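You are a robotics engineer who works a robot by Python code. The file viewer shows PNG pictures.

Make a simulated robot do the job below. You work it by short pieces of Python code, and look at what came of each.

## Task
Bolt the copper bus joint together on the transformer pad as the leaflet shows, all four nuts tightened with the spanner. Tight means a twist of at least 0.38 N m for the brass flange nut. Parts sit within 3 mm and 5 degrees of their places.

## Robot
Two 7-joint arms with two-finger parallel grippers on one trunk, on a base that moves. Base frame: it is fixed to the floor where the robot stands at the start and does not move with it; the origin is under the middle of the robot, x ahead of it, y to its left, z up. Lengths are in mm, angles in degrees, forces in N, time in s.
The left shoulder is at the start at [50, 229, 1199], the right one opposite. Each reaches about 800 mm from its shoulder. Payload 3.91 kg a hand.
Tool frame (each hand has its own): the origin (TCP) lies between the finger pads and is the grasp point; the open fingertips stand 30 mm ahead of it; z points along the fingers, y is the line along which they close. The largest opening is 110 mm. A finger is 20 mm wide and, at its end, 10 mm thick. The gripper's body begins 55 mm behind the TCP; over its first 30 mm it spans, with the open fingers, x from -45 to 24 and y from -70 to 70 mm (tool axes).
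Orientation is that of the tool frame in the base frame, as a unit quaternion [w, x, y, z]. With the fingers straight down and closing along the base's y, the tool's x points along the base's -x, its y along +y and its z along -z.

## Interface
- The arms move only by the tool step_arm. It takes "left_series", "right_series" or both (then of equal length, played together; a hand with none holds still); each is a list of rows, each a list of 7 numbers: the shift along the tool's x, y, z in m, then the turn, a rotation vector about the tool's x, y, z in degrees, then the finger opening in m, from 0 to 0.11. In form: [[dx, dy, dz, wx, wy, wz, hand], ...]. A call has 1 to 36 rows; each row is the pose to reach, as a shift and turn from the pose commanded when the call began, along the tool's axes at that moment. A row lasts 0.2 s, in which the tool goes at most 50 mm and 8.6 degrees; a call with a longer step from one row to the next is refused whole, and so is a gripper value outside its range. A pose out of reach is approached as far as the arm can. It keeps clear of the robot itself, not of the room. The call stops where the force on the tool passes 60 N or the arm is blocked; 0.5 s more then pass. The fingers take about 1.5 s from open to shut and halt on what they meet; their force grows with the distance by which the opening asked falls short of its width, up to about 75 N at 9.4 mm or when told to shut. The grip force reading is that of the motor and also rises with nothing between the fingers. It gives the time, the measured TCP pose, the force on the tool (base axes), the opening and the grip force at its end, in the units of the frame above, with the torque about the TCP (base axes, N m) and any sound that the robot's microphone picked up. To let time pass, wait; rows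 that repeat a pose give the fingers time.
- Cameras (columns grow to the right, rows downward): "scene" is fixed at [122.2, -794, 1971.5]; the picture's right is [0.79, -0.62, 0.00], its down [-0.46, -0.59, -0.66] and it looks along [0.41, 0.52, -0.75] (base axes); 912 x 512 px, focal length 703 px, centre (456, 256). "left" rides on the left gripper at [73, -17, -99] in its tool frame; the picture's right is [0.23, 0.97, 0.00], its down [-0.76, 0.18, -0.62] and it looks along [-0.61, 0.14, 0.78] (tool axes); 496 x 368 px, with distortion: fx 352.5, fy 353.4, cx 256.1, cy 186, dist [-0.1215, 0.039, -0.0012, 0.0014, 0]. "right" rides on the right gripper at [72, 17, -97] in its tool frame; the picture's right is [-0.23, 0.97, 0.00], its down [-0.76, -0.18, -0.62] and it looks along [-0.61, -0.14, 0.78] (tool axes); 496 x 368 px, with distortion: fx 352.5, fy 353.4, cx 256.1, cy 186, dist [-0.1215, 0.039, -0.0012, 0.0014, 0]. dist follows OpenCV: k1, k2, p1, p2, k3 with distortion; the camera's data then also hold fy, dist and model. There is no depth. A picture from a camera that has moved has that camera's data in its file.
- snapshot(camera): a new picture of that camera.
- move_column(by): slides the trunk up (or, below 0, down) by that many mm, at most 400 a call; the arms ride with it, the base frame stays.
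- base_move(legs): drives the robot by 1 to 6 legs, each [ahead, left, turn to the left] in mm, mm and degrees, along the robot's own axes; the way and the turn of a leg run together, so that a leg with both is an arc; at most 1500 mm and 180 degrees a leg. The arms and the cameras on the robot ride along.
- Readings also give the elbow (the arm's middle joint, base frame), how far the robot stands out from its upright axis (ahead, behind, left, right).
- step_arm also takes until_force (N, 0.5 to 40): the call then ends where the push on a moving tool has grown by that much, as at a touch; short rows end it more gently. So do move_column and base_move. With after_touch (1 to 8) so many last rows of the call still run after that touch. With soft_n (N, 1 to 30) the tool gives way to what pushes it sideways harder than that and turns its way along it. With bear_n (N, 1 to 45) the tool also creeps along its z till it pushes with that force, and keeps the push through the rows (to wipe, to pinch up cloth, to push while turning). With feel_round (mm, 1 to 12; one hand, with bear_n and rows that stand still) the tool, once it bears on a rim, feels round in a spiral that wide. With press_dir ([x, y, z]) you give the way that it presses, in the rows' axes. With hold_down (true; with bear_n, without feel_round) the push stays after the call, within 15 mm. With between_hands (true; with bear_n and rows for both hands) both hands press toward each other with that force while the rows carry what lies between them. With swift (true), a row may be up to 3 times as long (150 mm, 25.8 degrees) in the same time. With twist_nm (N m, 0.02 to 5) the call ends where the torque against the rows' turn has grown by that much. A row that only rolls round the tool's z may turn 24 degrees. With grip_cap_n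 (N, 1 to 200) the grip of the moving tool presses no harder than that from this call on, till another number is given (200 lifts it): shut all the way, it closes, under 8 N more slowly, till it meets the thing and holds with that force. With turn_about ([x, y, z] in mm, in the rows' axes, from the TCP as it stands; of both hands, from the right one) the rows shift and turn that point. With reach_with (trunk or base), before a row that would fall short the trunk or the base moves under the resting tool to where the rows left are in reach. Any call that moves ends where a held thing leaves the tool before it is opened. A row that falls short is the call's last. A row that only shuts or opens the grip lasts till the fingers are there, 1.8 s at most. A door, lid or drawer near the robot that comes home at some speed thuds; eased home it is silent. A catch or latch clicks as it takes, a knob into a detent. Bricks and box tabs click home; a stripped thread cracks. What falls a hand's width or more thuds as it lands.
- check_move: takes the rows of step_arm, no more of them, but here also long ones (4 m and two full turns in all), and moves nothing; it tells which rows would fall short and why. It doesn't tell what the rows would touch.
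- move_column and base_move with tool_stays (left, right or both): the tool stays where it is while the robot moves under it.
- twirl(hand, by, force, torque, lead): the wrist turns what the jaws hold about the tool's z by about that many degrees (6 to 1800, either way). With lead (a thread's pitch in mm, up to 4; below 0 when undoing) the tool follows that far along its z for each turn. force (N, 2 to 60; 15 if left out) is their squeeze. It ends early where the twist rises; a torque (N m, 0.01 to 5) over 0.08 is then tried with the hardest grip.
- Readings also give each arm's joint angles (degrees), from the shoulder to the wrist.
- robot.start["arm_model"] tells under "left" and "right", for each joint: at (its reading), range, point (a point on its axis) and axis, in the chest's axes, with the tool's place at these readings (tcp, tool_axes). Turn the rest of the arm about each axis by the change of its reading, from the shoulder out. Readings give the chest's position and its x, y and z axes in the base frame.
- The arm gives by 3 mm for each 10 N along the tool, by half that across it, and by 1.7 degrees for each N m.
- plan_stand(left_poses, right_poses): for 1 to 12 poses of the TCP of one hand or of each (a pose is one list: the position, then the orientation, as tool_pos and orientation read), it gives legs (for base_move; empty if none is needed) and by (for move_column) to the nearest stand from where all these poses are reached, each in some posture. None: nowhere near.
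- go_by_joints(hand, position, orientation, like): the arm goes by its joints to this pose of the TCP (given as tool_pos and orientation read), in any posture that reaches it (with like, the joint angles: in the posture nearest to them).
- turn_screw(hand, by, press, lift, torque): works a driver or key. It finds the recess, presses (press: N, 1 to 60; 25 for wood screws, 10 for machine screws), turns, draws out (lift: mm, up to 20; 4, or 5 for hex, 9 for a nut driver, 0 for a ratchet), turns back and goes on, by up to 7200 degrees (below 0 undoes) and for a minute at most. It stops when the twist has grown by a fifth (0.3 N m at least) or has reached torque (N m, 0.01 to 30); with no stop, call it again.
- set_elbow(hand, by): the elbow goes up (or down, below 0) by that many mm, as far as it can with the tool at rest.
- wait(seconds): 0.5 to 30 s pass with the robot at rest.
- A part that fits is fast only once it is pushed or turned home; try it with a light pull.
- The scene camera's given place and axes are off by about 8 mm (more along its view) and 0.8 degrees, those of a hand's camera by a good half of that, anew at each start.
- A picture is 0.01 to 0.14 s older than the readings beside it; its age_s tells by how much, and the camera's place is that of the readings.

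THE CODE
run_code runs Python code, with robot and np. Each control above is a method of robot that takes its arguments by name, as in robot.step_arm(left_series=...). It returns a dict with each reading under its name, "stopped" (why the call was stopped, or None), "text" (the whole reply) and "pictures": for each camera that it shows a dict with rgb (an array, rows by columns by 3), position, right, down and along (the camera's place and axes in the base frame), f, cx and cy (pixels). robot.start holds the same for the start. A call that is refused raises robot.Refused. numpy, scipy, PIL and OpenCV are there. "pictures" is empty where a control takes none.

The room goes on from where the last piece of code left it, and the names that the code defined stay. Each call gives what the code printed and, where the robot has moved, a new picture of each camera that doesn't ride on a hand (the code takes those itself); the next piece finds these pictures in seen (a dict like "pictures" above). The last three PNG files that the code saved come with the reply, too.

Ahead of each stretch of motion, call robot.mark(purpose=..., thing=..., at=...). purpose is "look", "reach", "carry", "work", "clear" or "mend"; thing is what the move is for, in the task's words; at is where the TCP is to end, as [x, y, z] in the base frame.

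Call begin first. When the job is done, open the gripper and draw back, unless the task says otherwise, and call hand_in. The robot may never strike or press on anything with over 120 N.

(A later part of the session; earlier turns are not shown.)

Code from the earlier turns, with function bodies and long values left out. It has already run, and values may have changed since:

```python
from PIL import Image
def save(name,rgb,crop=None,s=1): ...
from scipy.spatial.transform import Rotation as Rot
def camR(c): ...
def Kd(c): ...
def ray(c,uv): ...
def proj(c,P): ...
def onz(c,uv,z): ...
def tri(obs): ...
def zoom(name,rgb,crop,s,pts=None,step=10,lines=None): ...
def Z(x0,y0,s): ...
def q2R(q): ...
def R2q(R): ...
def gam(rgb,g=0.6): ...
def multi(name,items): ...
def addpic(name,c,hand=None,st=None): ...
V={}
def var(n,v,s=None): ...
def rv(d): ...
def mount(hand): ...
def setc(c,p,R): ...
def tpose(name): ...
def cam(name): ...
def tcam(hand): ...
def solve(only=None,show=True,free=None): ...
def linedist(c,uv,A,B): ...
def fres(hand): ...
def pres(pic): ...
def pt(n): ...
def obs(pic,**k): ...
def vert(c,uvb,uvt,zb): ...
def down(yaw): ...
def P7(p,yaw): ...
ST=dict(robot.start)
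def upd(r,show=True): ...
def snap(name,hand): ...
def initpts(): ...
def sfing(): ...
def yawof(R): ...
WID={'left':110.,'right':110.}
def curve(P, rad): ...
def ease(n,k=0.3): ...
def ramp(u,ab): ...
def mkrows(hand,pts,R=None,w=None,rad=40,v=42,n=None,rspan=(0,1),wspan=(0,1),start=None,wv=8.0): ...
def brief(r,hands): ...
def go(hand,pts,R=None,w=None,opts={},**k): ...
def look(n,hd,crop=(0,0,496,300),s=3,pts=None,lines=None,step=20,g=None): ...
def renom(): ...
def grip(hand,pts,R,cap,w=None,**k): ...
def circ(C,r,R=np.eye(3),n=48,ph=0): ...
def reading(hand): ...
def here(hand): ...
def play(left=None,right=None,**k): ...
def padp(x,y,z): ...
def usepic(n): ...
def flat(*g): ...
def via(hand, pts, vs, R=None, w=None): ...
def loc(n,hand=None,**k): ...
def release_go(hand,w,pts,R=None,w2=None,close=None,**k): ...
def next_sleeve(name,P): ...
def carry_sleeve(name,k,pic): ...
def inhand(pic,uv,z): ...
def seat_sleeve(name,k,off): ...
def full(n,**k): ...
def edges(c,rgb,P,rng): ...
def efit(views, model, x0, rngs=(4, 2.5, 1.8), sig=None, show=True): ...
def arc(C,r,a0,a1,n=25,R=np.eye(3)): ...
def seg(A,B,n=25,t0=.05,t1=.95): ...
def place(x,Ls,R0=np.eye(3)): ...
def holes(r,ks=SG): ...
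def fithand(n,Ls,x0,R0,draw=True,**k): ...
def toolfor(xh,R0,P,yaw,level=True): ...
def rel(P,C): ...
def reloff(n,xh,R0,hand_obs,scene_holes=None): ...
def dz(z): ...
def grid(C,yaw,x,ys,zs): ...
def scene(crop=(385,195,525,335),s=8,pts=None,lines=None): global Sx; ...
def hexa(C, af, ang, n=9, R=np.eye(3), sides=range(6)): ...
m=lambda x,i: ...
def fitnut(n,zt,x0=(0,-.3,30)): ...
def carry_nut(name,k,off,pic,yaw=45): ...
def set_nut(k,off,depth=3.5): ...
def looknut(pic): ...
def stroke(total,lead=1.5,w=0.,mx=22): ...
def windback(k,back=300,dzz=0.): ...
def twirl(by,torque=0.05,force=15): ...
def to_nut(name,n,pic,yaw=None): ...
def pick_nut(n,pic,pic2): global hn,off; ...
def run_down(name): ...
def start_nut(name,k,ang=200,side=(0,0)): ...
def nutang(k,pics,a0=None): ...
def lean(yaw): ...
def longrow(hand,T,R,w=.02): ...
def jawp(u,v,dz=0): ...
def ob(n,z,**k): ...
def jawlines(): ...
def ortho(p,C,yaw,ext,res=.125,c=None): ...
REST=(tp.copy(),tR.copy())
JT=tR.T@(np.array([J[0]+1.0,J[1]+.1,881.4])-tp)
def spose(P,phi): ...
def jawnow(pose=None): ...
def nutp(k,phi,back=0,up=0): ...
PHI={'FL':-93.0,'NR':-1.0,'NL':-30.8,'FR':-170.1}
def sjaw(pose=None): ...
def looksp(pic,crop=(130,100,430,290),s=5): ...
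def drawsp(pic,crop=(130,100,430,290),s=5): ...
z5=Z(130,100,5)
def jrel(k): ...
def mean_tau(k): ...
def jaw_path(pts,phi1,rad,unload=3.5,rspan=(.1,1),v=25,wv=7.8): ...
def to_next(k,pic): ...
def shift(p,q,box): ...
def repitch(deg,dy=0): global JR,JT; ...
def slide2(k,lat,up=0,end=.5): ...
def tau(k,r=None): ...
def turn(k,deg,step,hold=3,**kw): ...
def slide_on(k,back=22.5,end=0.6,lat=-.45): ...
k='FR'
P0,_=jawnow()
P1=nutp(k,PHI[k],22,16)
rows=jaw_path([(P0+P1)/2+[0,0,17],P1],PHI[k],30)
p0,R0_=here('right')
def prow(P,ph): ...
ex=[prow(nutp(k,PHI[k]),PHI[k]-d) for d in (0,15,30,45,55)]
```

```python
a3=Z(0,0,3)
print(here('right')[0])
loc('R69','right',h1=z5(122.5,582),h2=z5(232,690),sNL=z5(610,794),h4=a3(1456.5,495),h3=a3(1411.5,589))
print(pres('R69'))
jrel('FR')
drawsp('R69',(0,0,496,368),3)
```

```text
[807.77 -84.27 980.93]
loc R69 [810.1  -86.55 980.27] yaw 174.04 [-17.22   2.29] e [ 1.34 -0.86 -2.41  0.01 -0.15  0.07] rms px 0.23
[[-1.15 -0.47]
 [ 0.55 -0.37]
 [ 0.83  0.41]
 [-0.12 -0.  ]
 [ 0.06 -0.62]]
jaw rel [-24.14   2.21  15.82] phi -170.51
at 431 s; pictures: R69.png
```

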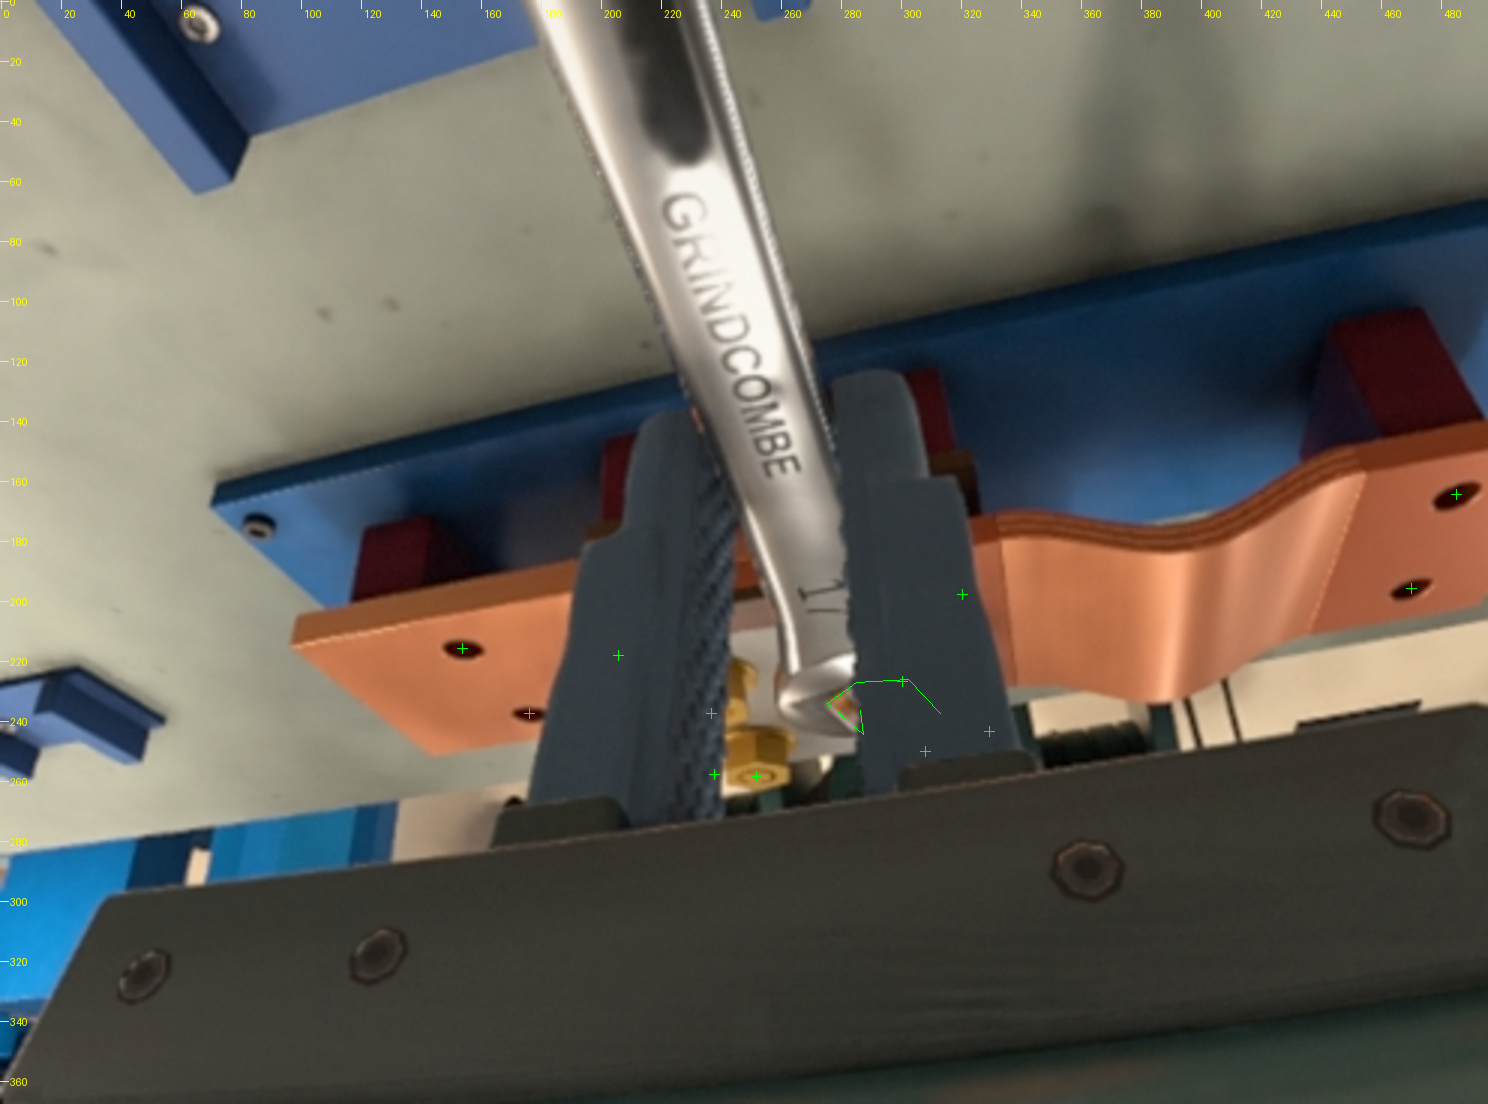

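```python
slide_on('FR',lat=-.3);looksp('R70');drawsp('R70',(0,0,496,368),3);jrel('FR')
```

```text
innov [-1.32  0.75  0.65] [-0.36  0.01  0.09]
t 434.1 stopped None ["right joints allow a turn about the tool's z of: [120.0, -220.0]"]
  right [786.19 -87.01 964.59] yaw 174.34 tilt [-17.28   1.75] read [784.8, -86.4, 966.0] F [-0.5, -0.8, -2.0] T [-0.05, 0.0, 0.01] w 17.6 g 74.6 q [85.4, 14.6, -91.8, 58.9, -78.9, 96.7, 50.5]
jaw rel [-0.29 -0.47  0.16] phi -170.08
at 434 s; pictures: scene, R70.png
```

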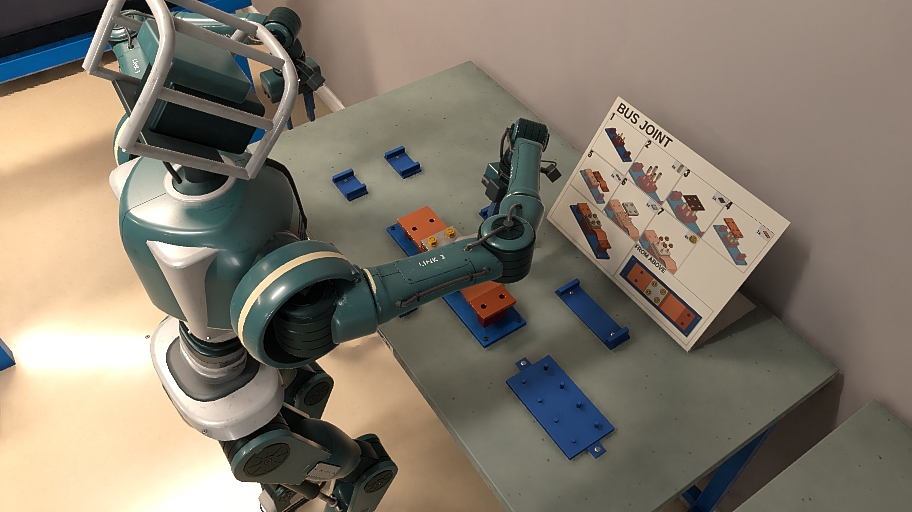

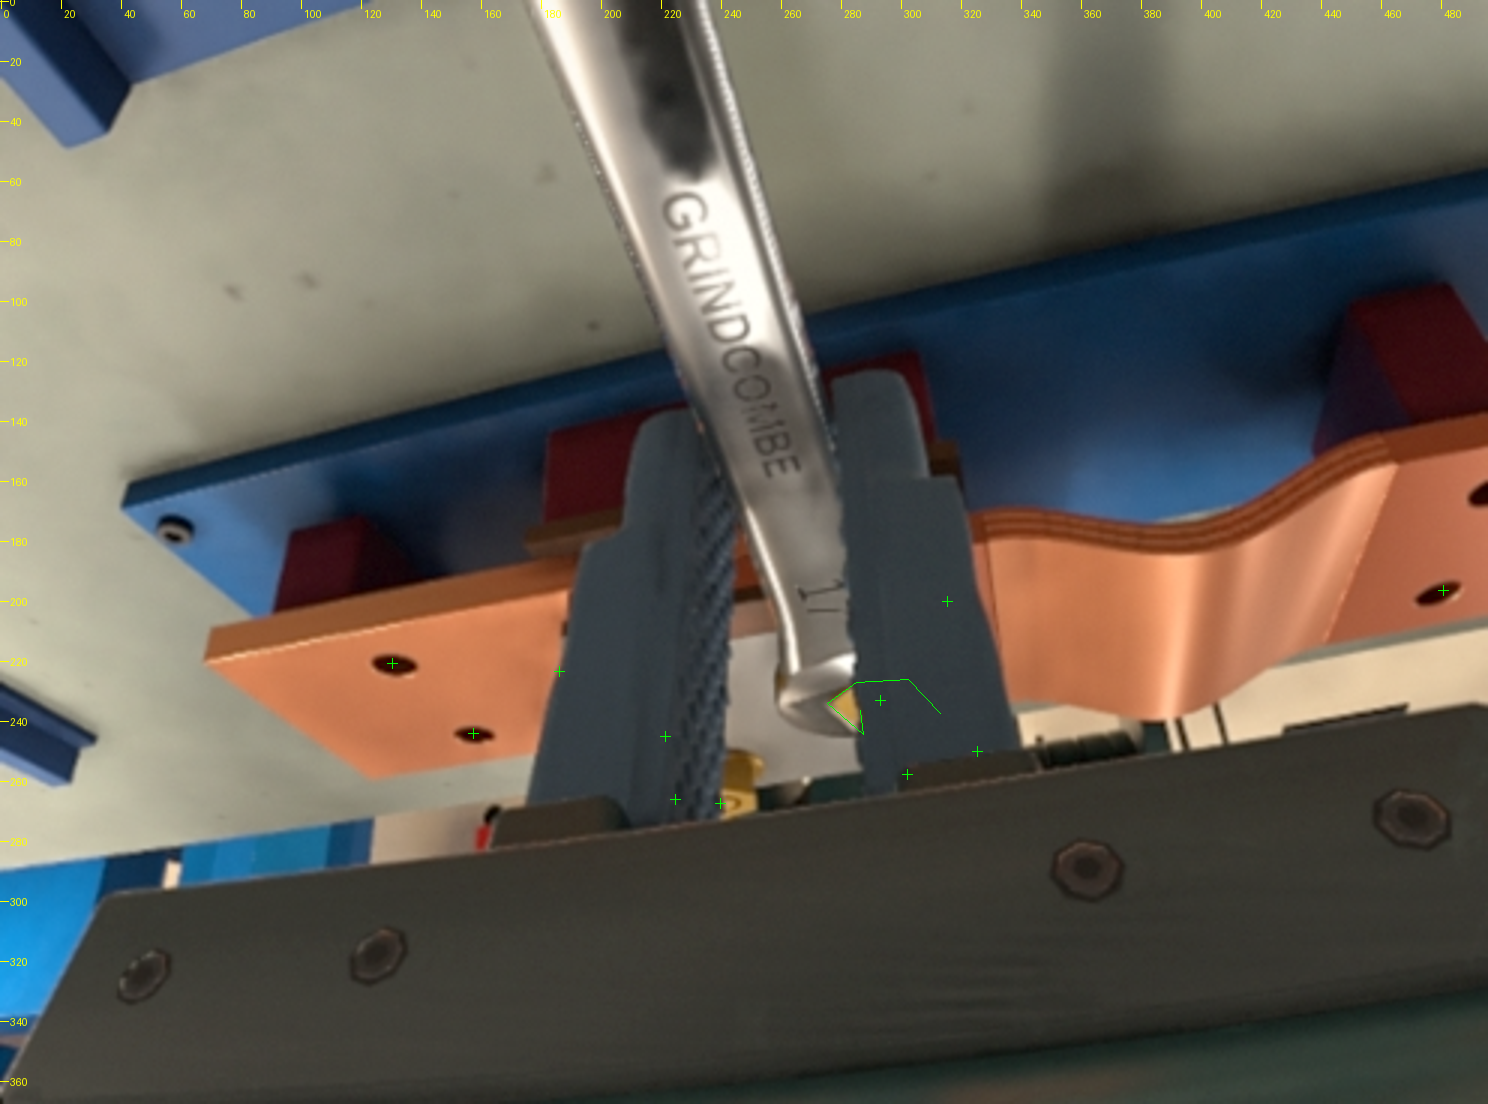

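```python
loc('R70','right',h1=a3(394,664.5),h2=a3(474,735),sNL=a3(722,803.5),h3=a3(1437.5,594))
print(pres('R70'));jrel('FR');tau('FR')
drawsp('R70')
```

```text
loc R70 [787.   -86.88 965.09] yaw 174.41 [-17.29   1.45] e [ 1.61 -0.4   0.47 -0.03 -0.    0.08] rms px 0.27
[[-0.06  0.11]
 [ 0.26 -0.72]
 [-1.02  1.  ]
 [ 0.87 -0.56]]
jaw rel [-1.04 -0.11  0.64] phi -169.92
TAU -0.059 Tz 0.01 F [-0.5 -0.8 -2. ] phi read -170.01
at 434 s; pictures: R70.png
```

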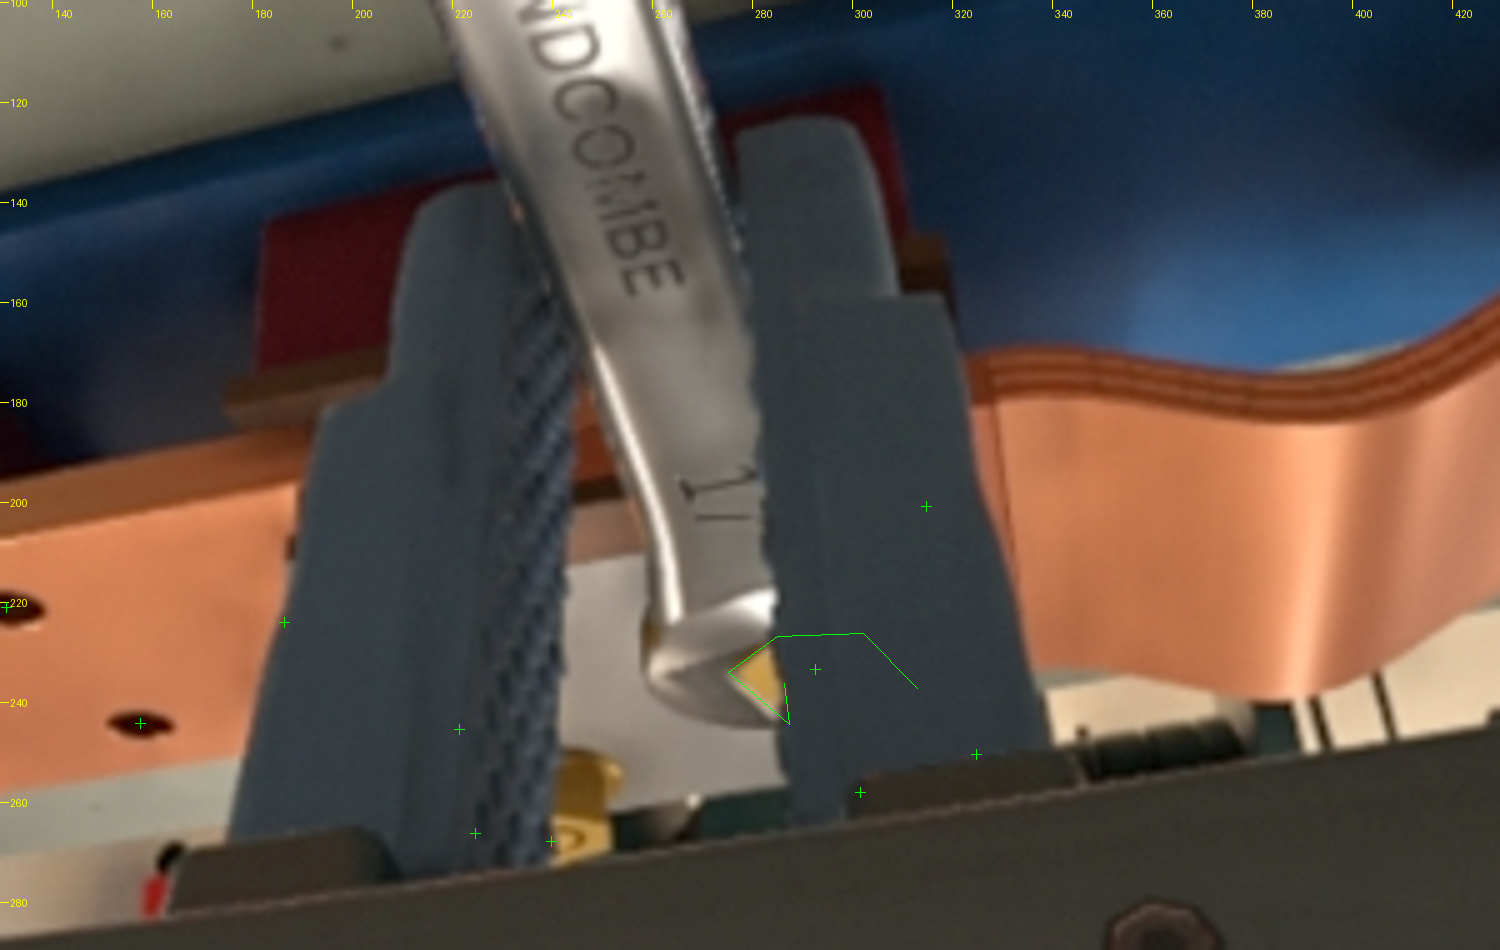

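```python
def turn2(k,deg,step,sh,hold=3,**kw):
    tp,tR=here('right');ax=tR.T@[0,0,-1.];n=int(np.ceil(abs(deg)/step))+1;s=tR.T@np.array(sh)/1000
    rows=[[*[float(x) for x in s*min(1,(i+1)/3)],*[float(x) for x in ax*deg*u],0.] for i,u in enumerate(list(ease(n,.12))+[1]*hold)]
    r=play(right=rows,turn_about=[float(x) for x in JT],**kw);tau(k,r);return r
robot.mark(purpose='work',thing='brass flange nut',at=[float(x) for x in spose(nutp('FR',0),PHI['FR']-43)[0]])
r=turn2('FR',43,2,rv([0,0,-170])@[.6,0,-.3],hold=4,twist_nm=0.65)
looksp('R71');drawsp('R71',(0,0,496,368),3)
```

```text
innov [-1.21  1.56 -0.08] [ 0.29 -0.07  0.53]
t 439.6 stopped None ["right joints allow a turn about the tool's z of: [80.0, -260.0]"]
  right [ 759.86 -143.02  964.76] yaw 131.57 tilt [-11.68  12.89] read [758.2, -141.8, 965.2] F [4.1, 3.1, -0.2] T [0.0, -0.04, 0.16] w 17.6 g 75.0 q [83.5, 34.6, -89.5, 80.5, -76.9, 84.9, 92.8]
TAU 0.679 Tz 0.16 F [4.53 4.36 0.06] phi read 147.62
at 440 s; pictures: scene, R71.png
```

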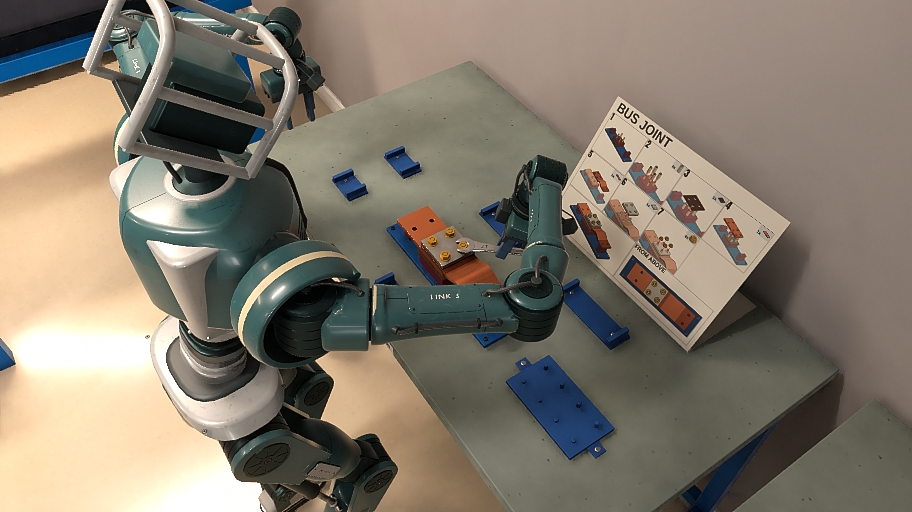

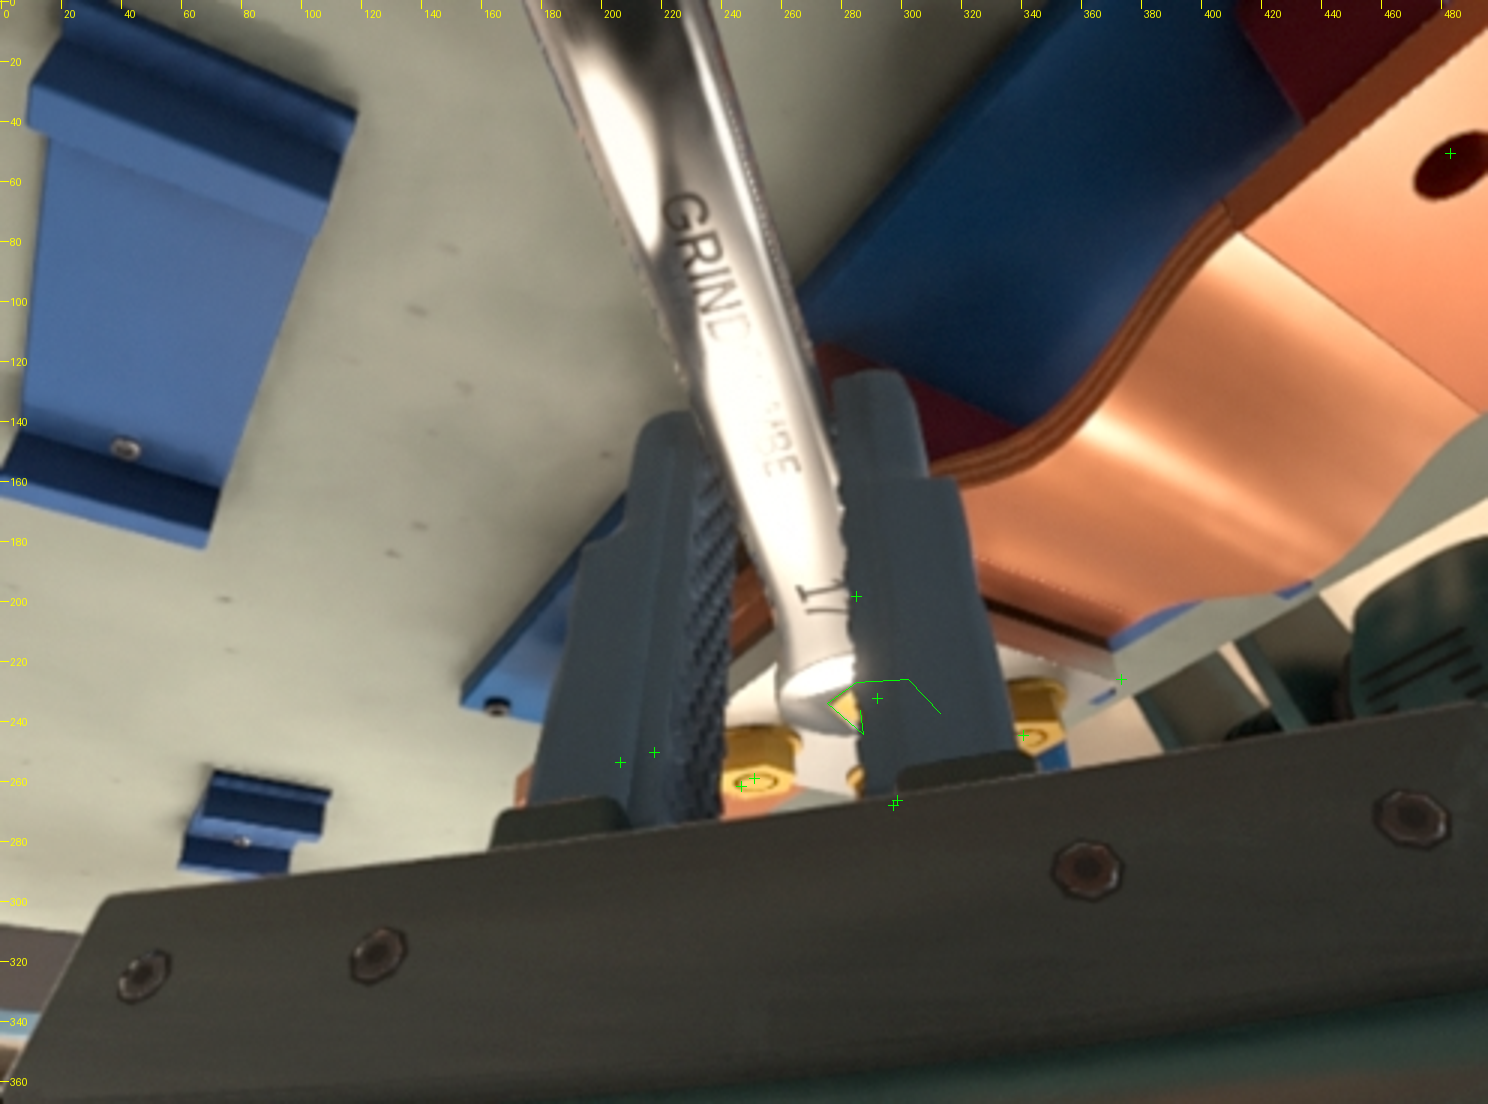

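```python
print(r['text'])
tau('FR')
loc('R71','right',sFL=a3(755,781),sNR=a3(1024,737),h4=a3(1455,165))
jrel('FR')
scene((350,190,530,340),7)
print(REST)
```

```text
t: 439.6
left_tool_pos: [591.6, 329.4, 1069.9]
left_orientation: [0.0, -0.679, 0.735, 0.003]
left_force: [-0.7, 0.3, 0.1]
left_mean force: [0.09, 0.27, -0.27]
left_ft_torque: [-0.02, 0.0, -0.04]
left_width: 40.2
left_finger_force: 0.0
left_joint angles: [114.4, 80.7, -102.8, 127.6, -80.1, 96.8, -47.7]
left_elbow: [373.4, 533.4, 1224.1]
right_tool_pos: [758.2, -141.8, 965.2]
right_orientation: [-0.062, 0.903, -0.401, -0.142]
right_force: [4.1, 3.1, -0.2]
right_mean force: [4.53, 4.36, 0.06]
right_ft_torque: [0.0, -0.04, 0.16]
right_width: 17.6
right_finger_force: 75.0
right_joint angles: [83.5, 34.6, -89.5, 80.5, -76.9, 84.9, 92.8]
right_elbow: [575.1, -385.5, 1169.4]
right joints allow a turn about the tool's z of: [80.0, -260.0]
trunk travel left (down, up): [-418.0, 85.0]
robot x, y, heading: [261.3, 3.7, 0.3]
stands out: [591.0, 295.0, 596.0, 451.0]
chest position: [260.5, 0.4, 1197.9]
chest axes: [[1.0, 0.003, -0.0005], [-0.003, 1.0, -0.0004], [0.0005, 0.0004, 1.0]]
TAU 0.581 Tz 0.16 F [ 4.1  3.1 -0.2] phi read 147.62
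loc R71 [ 760.29 -142.39  963.88] yaw 132.19 [-11.69  13.18] e [ 0.95 -0.51 -0.58  0.16 -0.    0.16] rms px 0.32
jaw rel [ 0.49 -0.58 -0.18] phi 147.73
(array([556.09, -55.48, 906.  ]), array([[ 0.07,  1.  , -0.02],
       [ 0.95, -0.07, -0.29],
       [-0.29, -0.  , -0.96]]))
at 440 s; pictures: s.png
```

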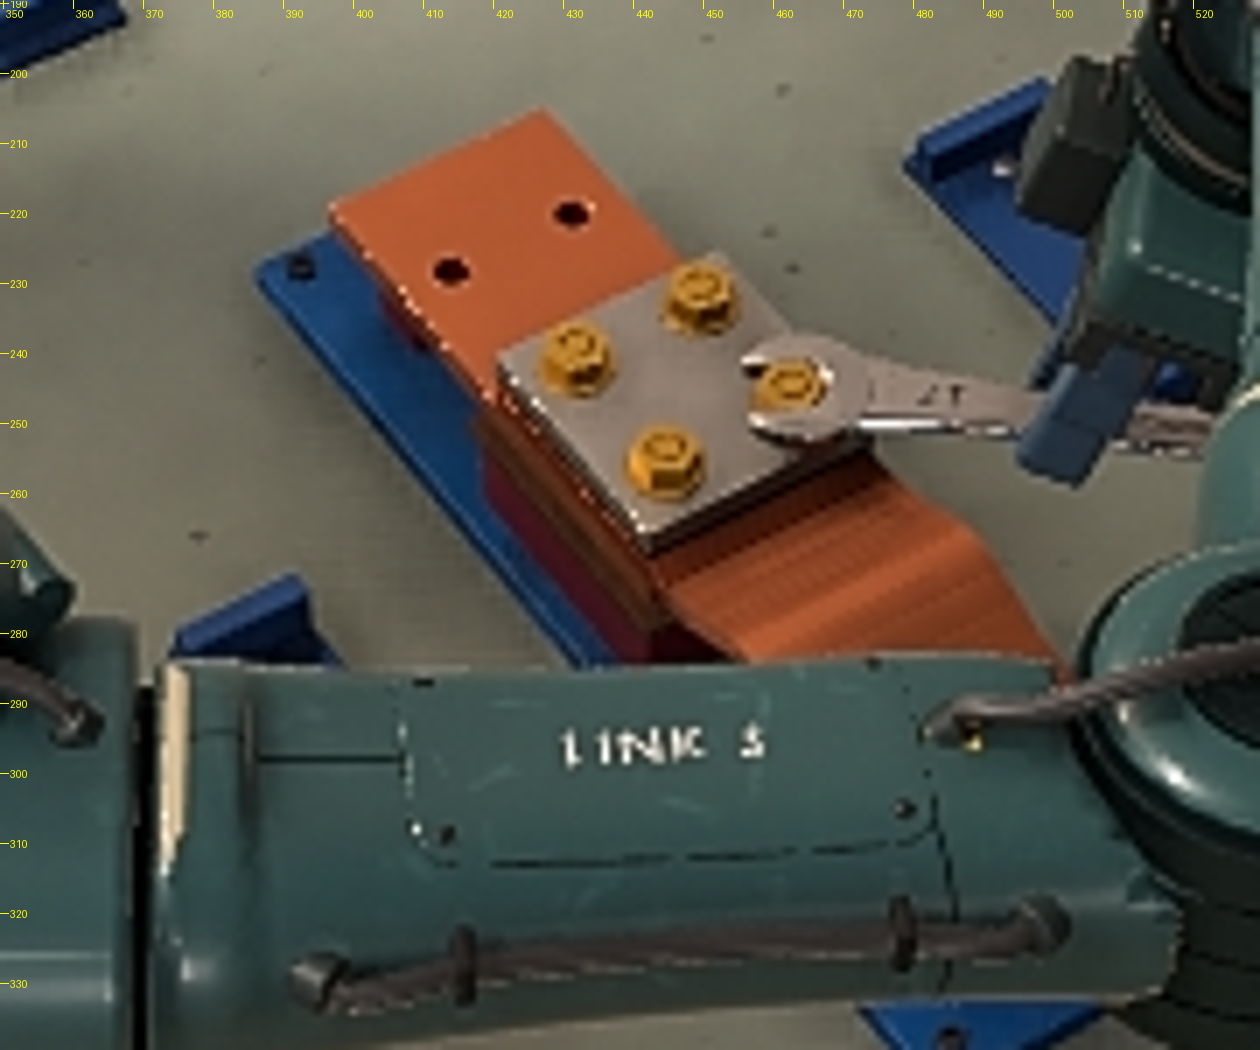

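```python
def home_rows(pts,phi1,rad,rend=.75,unload=3.5,v=28,wv=8.0):
    p0,R0_=here('right');P0,ph0=jawnow();phi1=ph0+(phi1-ph0+180)%360-180
    rows=[];log=[]
    def row(P,ph,R=None):
        T,R=spose(P,ph) if R is None else (P-R@JT,R);log.append((P,T,R))
        return [float(x) for x in [*(R0_.T@(T-p0)/1000),*np.degrees(Rot.from_matrix(R0_.T@R).as_rotvec()),0]]
    rows+=[row(P0,0,rv([0,0,unload*f])@R0_) for f in (.6,1)];ph0+=unload
    rows+=[row(P0+[0,0,z],ph0) for z in (2,7,13)]
    out,s=curve([P0+[0,0,13]]+list(pts),rad)
    for m in range(8,32):
        u=ease(m,.25);m2=int(round(m*rend));w=np.r_[ease(m2,.15),np.ones(m-m2)]
        if np.diff(np.r_[0,u]).max()*s[-1]<=v and np.diff(np.r_[0,w]).max()*abs(phi1-ph0)<=wv:break
    for ui,wi in zip(u,w): rows.append(row(np.array([np.interp(ui*s[-1],s,out[:,k]) for k in range(3)]),ph0+(phi1-ph0)*wi))
    return rows,log
P0,_=jawnow();PR=np.array([552.2,-140.1,881.4])
rows,lg=home_rows([P0+[-12,-4,30],PR+[2,0,95],PR+[0,0,7]],-78.7,50,rend=.78)
print(len(rows),robot.check_move(right_series=rows)['text'])
c0=np.array([682.1,-57.6]);Rp=rv([0,0,-4.35])[:2,:2]
def clr(Q):
    q=Rp.T@(Q[:2]-c0);d=[]
    for hx,y0,y1,zt in ((40,-42,42,943.5),(40,-175,165,930),(52,-200,190,866)):
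        d.append(np.linalg.norm([max(abs(q[0])-hx,0),max(y0-q[1],q[1]-y1,0),max(Q[2]-zt,0)]))
    return min(d)
for P,T,R in lg:
    h=T-P;h[2]=0;h/=np.linalg.norm(h)
    Qs=[P+h*t+[0,0,-6] for t in range(-15,215,10)]+[T+R@[a,b,30] for a in(-10,10) for b in(-20,20)]+[T+R@[a,b,-55] for a in(-45,24) for b in(-70,70)]
    print(P.round(0),T.round(0),'%.0f'%yawof(R),'ring',(P+h*205).round(0),'clr %.0f'%min(clr(Q) for Q in Qs))
print(spose(PR,-78.7))
```

```text
29 every row is in reach
[701. -81. 940.] [ 762. -140.  964.] 134 ring [ 849. -223.  940.] clr 0
[701. -81. 940.] [ 764. -139.  964.] 136 ring [ 852. -220.  940.] clr 0
[701. -81. 942.] [ 764. -139.  966.] 136 ring [ 853. -220.  942.] clr 0
[701. -81. 947.] [ 764. -139.  971.] 136 ring [ 853. -220.  947.] clr 0
[701. -81. 953.] [ 764. -139.  977.] 136 ring [ 853. -220.  953.] clr 3
[700. -82. 954.] [ 765. -137.  978.] 138 ring [ 857. -214.  954.] clr 4
[697. -83. 957.] [ 767. -131.  982.] 143 ring [ 866. -199.  957.] clr 8
[692. -85. 961.] [ 767. -124.  986.] 151 ring [ 874. -178.  961.] clr 12
[684. -88. 965.] [ 764. -116.  989.] 159 ring [ 877. -156.  965.] clr 15
[674. -92. 968.] [ 757. -109.  992.] 166 ring [ 875. -134.  968.] clr 18
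[663. -96. 970.] [ 748. -102.  995.] 174 ring [ 868. -111.  970.] clr 21
[ 652. -100.  971.] [737. -95. 996.] -178 ring [857. -88. 971.] clr 22
[ 642. -105.  972.] [725. -88. 997.] -171 ring [843. -65. 972.] clr 22
[ 631. -109.  973.] [711. -82. 997.] -163 ring [825. -43. 973.] clr 22
[ 620. -114.  973.] [696. -76. 998.] -155 ring [803. -22. 973.] clr 23
[ 609. -118.  974.] [679. -70. 998.] -148 ring [779.  -3. 974.] clr 23
[ 598. -122.  974.] [661. -66. 999.] -140 ring [751.  14. 974.] clr 24
[ 587. -127.  974.] [642. -62. 998.] -132 ring [720.  29. 974.] clr 23
[ 576. -131.  971.] [623. -60. 995.] -125 ring [688.  41. 971.] clr 20
[ 567. -135.  965.] [603. -58. 989.] -117 ring [654.  51. 965.] clr 24
[ 560. -138.  956.] [586. -57. 980.] -109 ring [622.  58. 956.] clr 35
[ 556. -139.  945.] [570. -56. 970.] -102 ring [591.  63. 945.] clr 52
[ 554. -140.  934.] [560. -55. 958.] -96 ring [569.  64. 934.] clr 60
[ 553. -140.  922.] [556. -55. 946.] -94 ring [561.  65. 922.] clr 50
[ 553. -140.  911.] [556. -55. 935.] -94 ring [561.  65. 911.] clr 40
[ 553. -140.  902.] [556. -55. 926.] -94 ring [561.  65. 902.] clr 32
[ 552. -140.  894.] [556. -55. 919.] -94 ring [561.  65. 894.] clr 26
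[ 552. -140.  890.] [556. -55. 914.] -94 ring [561.  65. 890.] clr 23
[ 552. -140.  888.] [556. -55. 913.] -94 ring [561.  65. 888.] clr 22
(array([555.66, -55.26, 905.93]), array([[ 0.07,  1.  , -0.02],
       [ 0.95, -0.07, -0.3 ],
       [-0.3 , -0.  , -0.95]]))
at 440 s; pictures: scene
```

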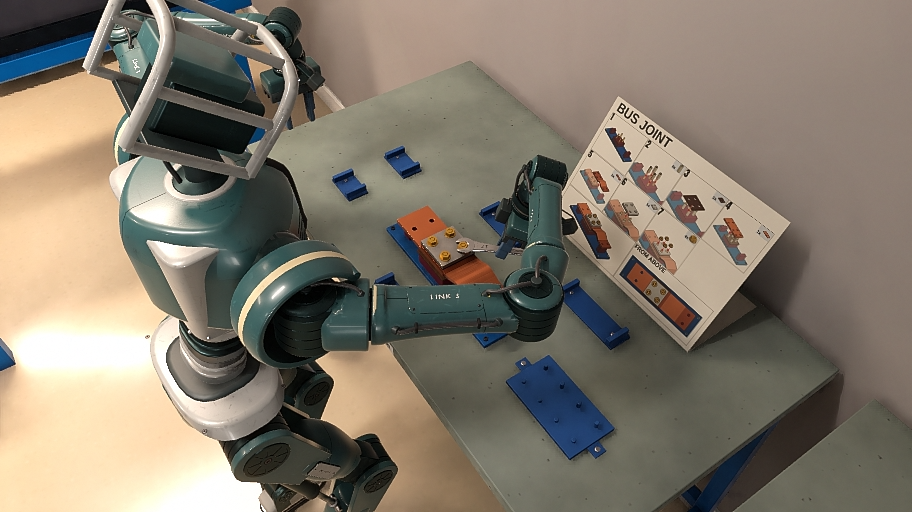

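```python
robot.mark(purpose='carry',thing='spanner',at=[float(x) for x in spose(PR,-78.7)[0]])
r=play(right=rows)
snap('R72','right');usepic('R72');drawsp('R72',(0,0,496,368),3)
print(jawnow(),jawnow(reading('right')))
print([k for k in V if k.startswith('e_R5')])
for n in ('R52','R53','R54','R55'):
    try: print(n,tpose(n)[0],V['e_'+n])
    except Exception as e: print(n,e)
scene((330,210,490,350),7)
```

```text
innov [-0.59  0.8  -0.24] [-0.35  0.23 -0.93]
t 445.7 stopped None ["right joints allow a turn about the tool's z of: [150.0, -190.0]"]
  right [555.51 -55.06 912.87] yaw -94.47 tilt [ -1.55 -17.4 ] read [555.3, -54.6, 913.2] F [-0.3, 0.0, -1.9] T [0.01, 0.01, 0.01] w 17.6 g 75.2 q [84.9, 13.9, -105.5, 116.2, -95.7, 94.3, 19.2]
(array([ 551.68, -139.92,  888.48]), np.float64(-78.93135887877615)) (array([ 550.14, -139.38,  888.7 ]), np.float64(-79.6248540750921))
['e_R5', 'e_R50', 'e_R51', 'e_R52', 'e_R53', 'e_R54', 'e_R55', 'e_R56', 'e_R57', 'e_R58', 'e_R59']
R52 [661.94 -31.92 971.38] [-0.8   0.95 -0.26  0.05  0.01 -0.01]
R53 [663.37 -32.46 966.72] [-0.05  0.2  -0.82 -0.    0.03 -0.01]
R54 [556.28 -56.02 940.69] [ 1.33 -0.63  0.09  0.05 -0.01  0.02]
R55 [556.09 -55.48 906.  ] [ 0.18  1.54 -0.48  0.06  0.1   0.19]
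at 446 s; pictures: scene, R72.png, s.png
```

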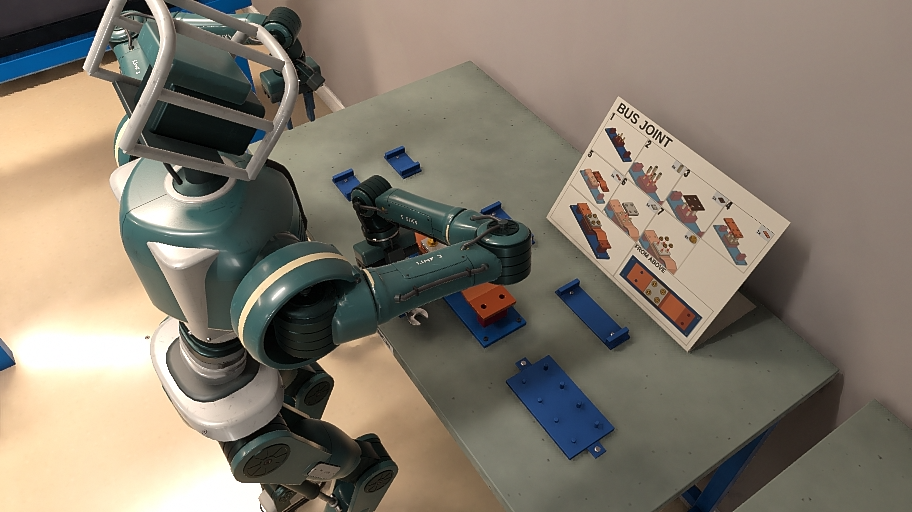

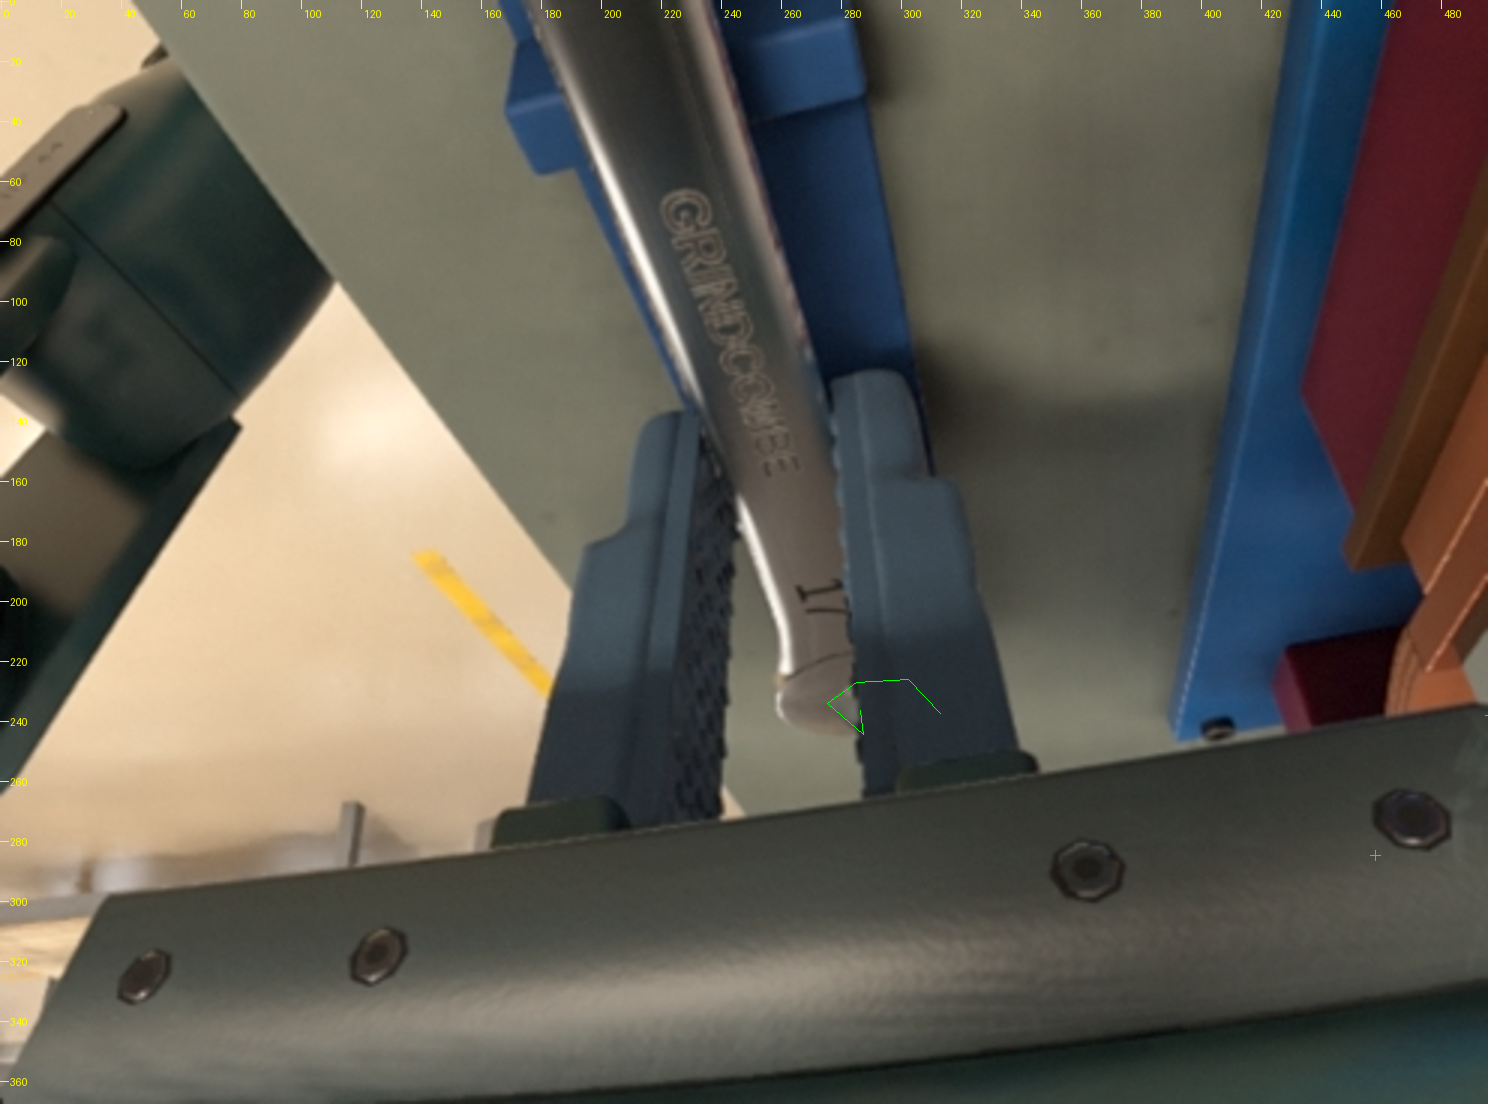

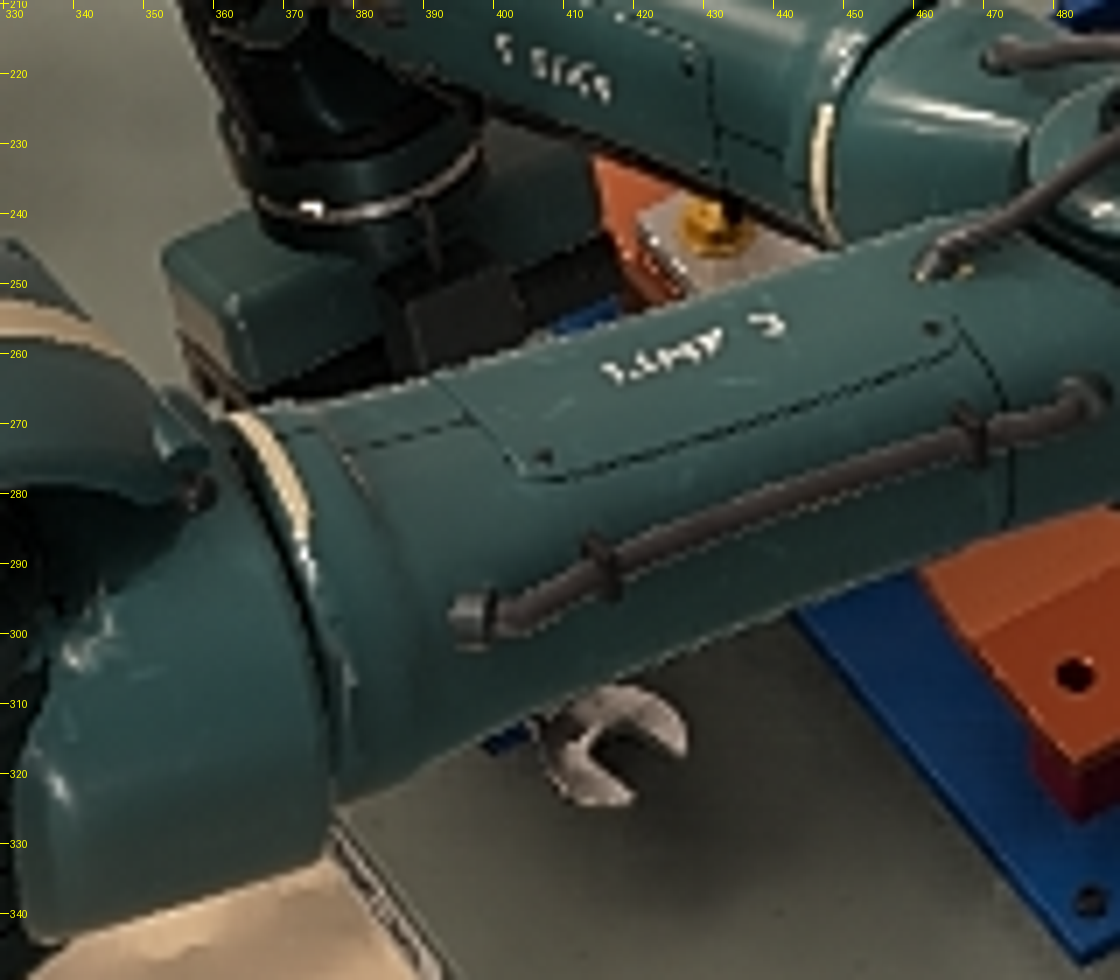

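```python
T,R=spose(PR+[.3,0,-1.2],-78.7)
r=play(right=via('right',[T+[0,0,3.5],T],[2.5,1.0],R),until_force=3)
snap('R73','right');usepic('R73')
Image.fromarray(np.hstack([cam('R55')['rgb'],cam('R73')['rgb']])).resize((1984,736),Image.BICUBIC).save('cmp.png')
print(r['right_force'],r['right_ft_torque'])
```

```text
innov [-1.    1.44  1.18] [-0.33  0.32 -0.4 ]
t 447.2 stopped None ["right joints allow a turn about the tool's z of: [160.0, -190.0]"]
  right [555.71 -54.9  905.02] yaw -94.33 tilt [ -1.53 -17.4 ] read [555.6, -53.8, 906.5] F [0.1, 0.5, -1.2] T [0.06, -0.02, -0.03] w 17.6 g 74.9 q [84.2, 13.7, -106.3, 115.7, -96.8, 93.7, 18.7]
[0.1, 0.5, -1.2] [0.06, -0.02, -0.03]
at 447 s; pictures: scene, cmp.png
```

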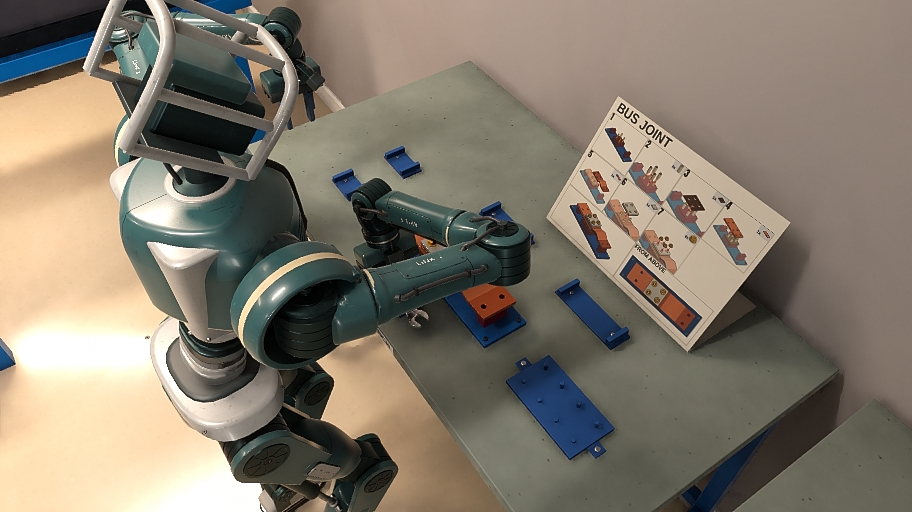

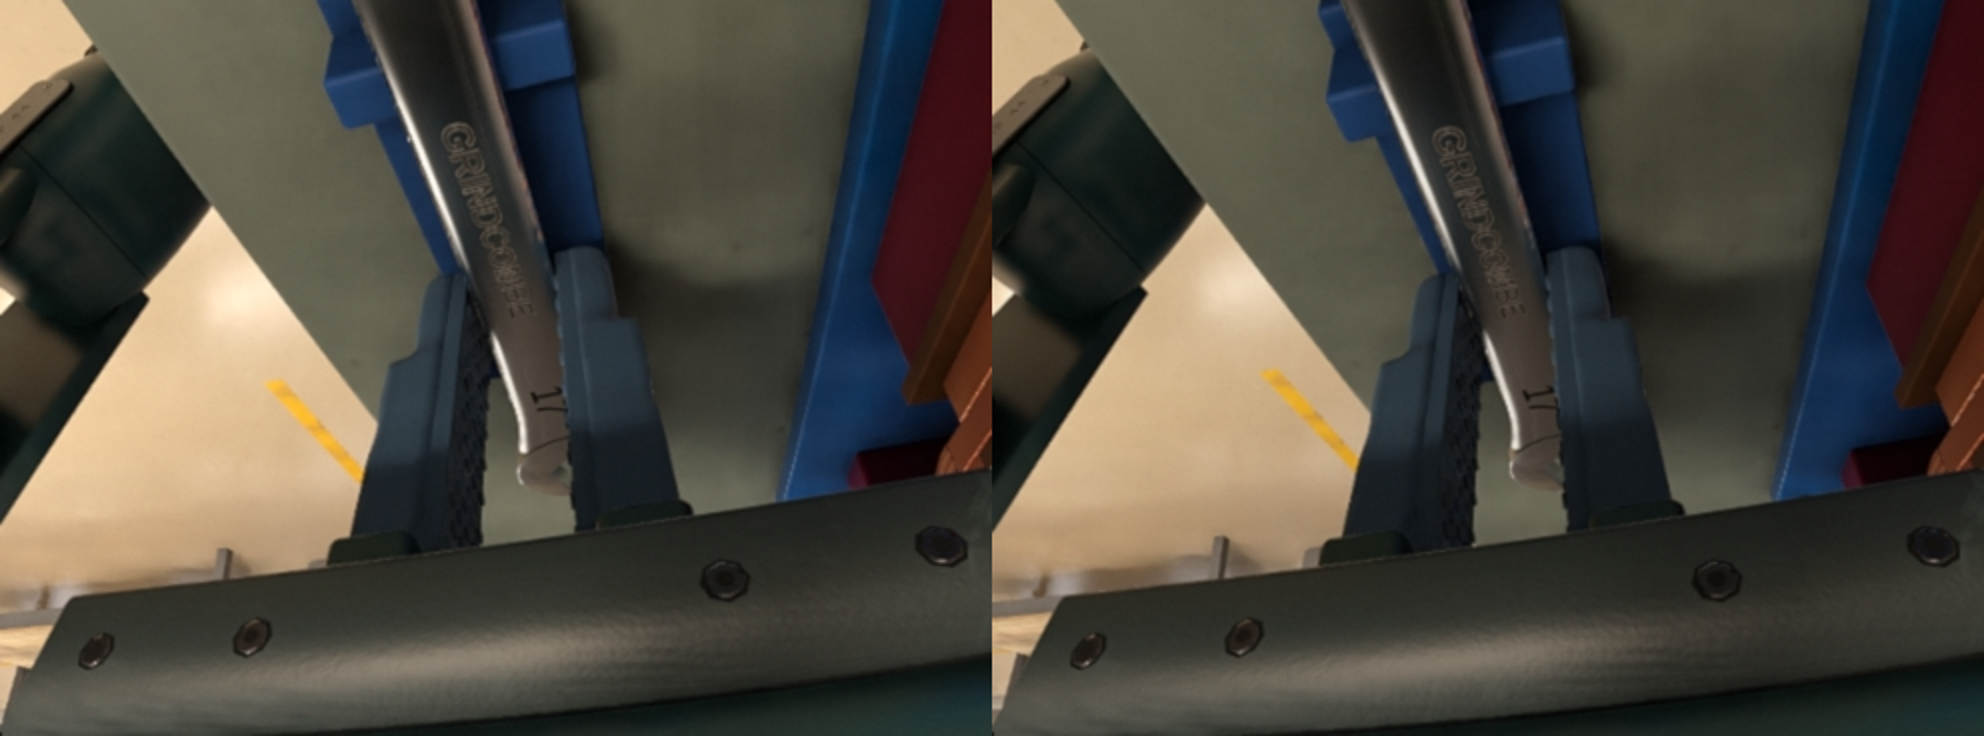

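```python
p,Rr=here('right')
sh=Rr.T@np.array([0,0,-.6])/1000
WID['right']=36
END=np.array([590,-350,1060.])
mv=mkrows('right',[p+[0,8,125],END],down(-94.3),40,rad=70,rspan=(.3,1))
rows=[[*map(float,sh),0,0,0,0.],[*map(float,sh),0,0,0,.036]]+mv
for q in rows: print((p+Rr@np.array(q[:3])*1000).round(1),np.round(q[3:],3))
print(robot.check_move(right_series=rows)['text'])
```

```text
[555.7 -54.9 904.4] [0. 0. 0. 0.]
[555.7 -54.9 904.4] [0.   0.   0.   0.04]
[555.7 -54.4 913. ] [-0.    0.   -0.    0.04]
[555.7 -52.9 935.6] [-0.    0.   -0.    0.04]
[555.7 -51.1 969.2] [-0.    0.   -0.    0.04]
[ 557.   -60.2 1006.9] [-0.    0.   -0.    0.04]
[ 560.6  -90.5 1031.3] [-0.02  1.34 -0.01  0.04]
[ 565.  -129.4 1038.2] [-0.05  3.83 -0.01  0.04]
[ 569.5 -168.8 1042.1] [-0.08  6.31 -0.02  0.04]
[ 574.  -208.2 1046. ] [-0.11  8.8  -0.03  0.04]
[ 578.4 -247.6 1049.9] [-0.14 11.28 -0.04  0.04]
[ 582.8 -286.4 1053.7] [-0.17 13.73 -0.05  0.04]
[ 586.6 -319.7 1057. ] [-0.19 15.84 -0.06  0.04]
[ 589.1 -342.1 1059.2] [-0.21 17.25 -0.06  0.04]
[ 590. -350. 1060.] [-0.22 17.74 -0.06  0.04]
every row is in reach
at 447 s; pictures: scene
```

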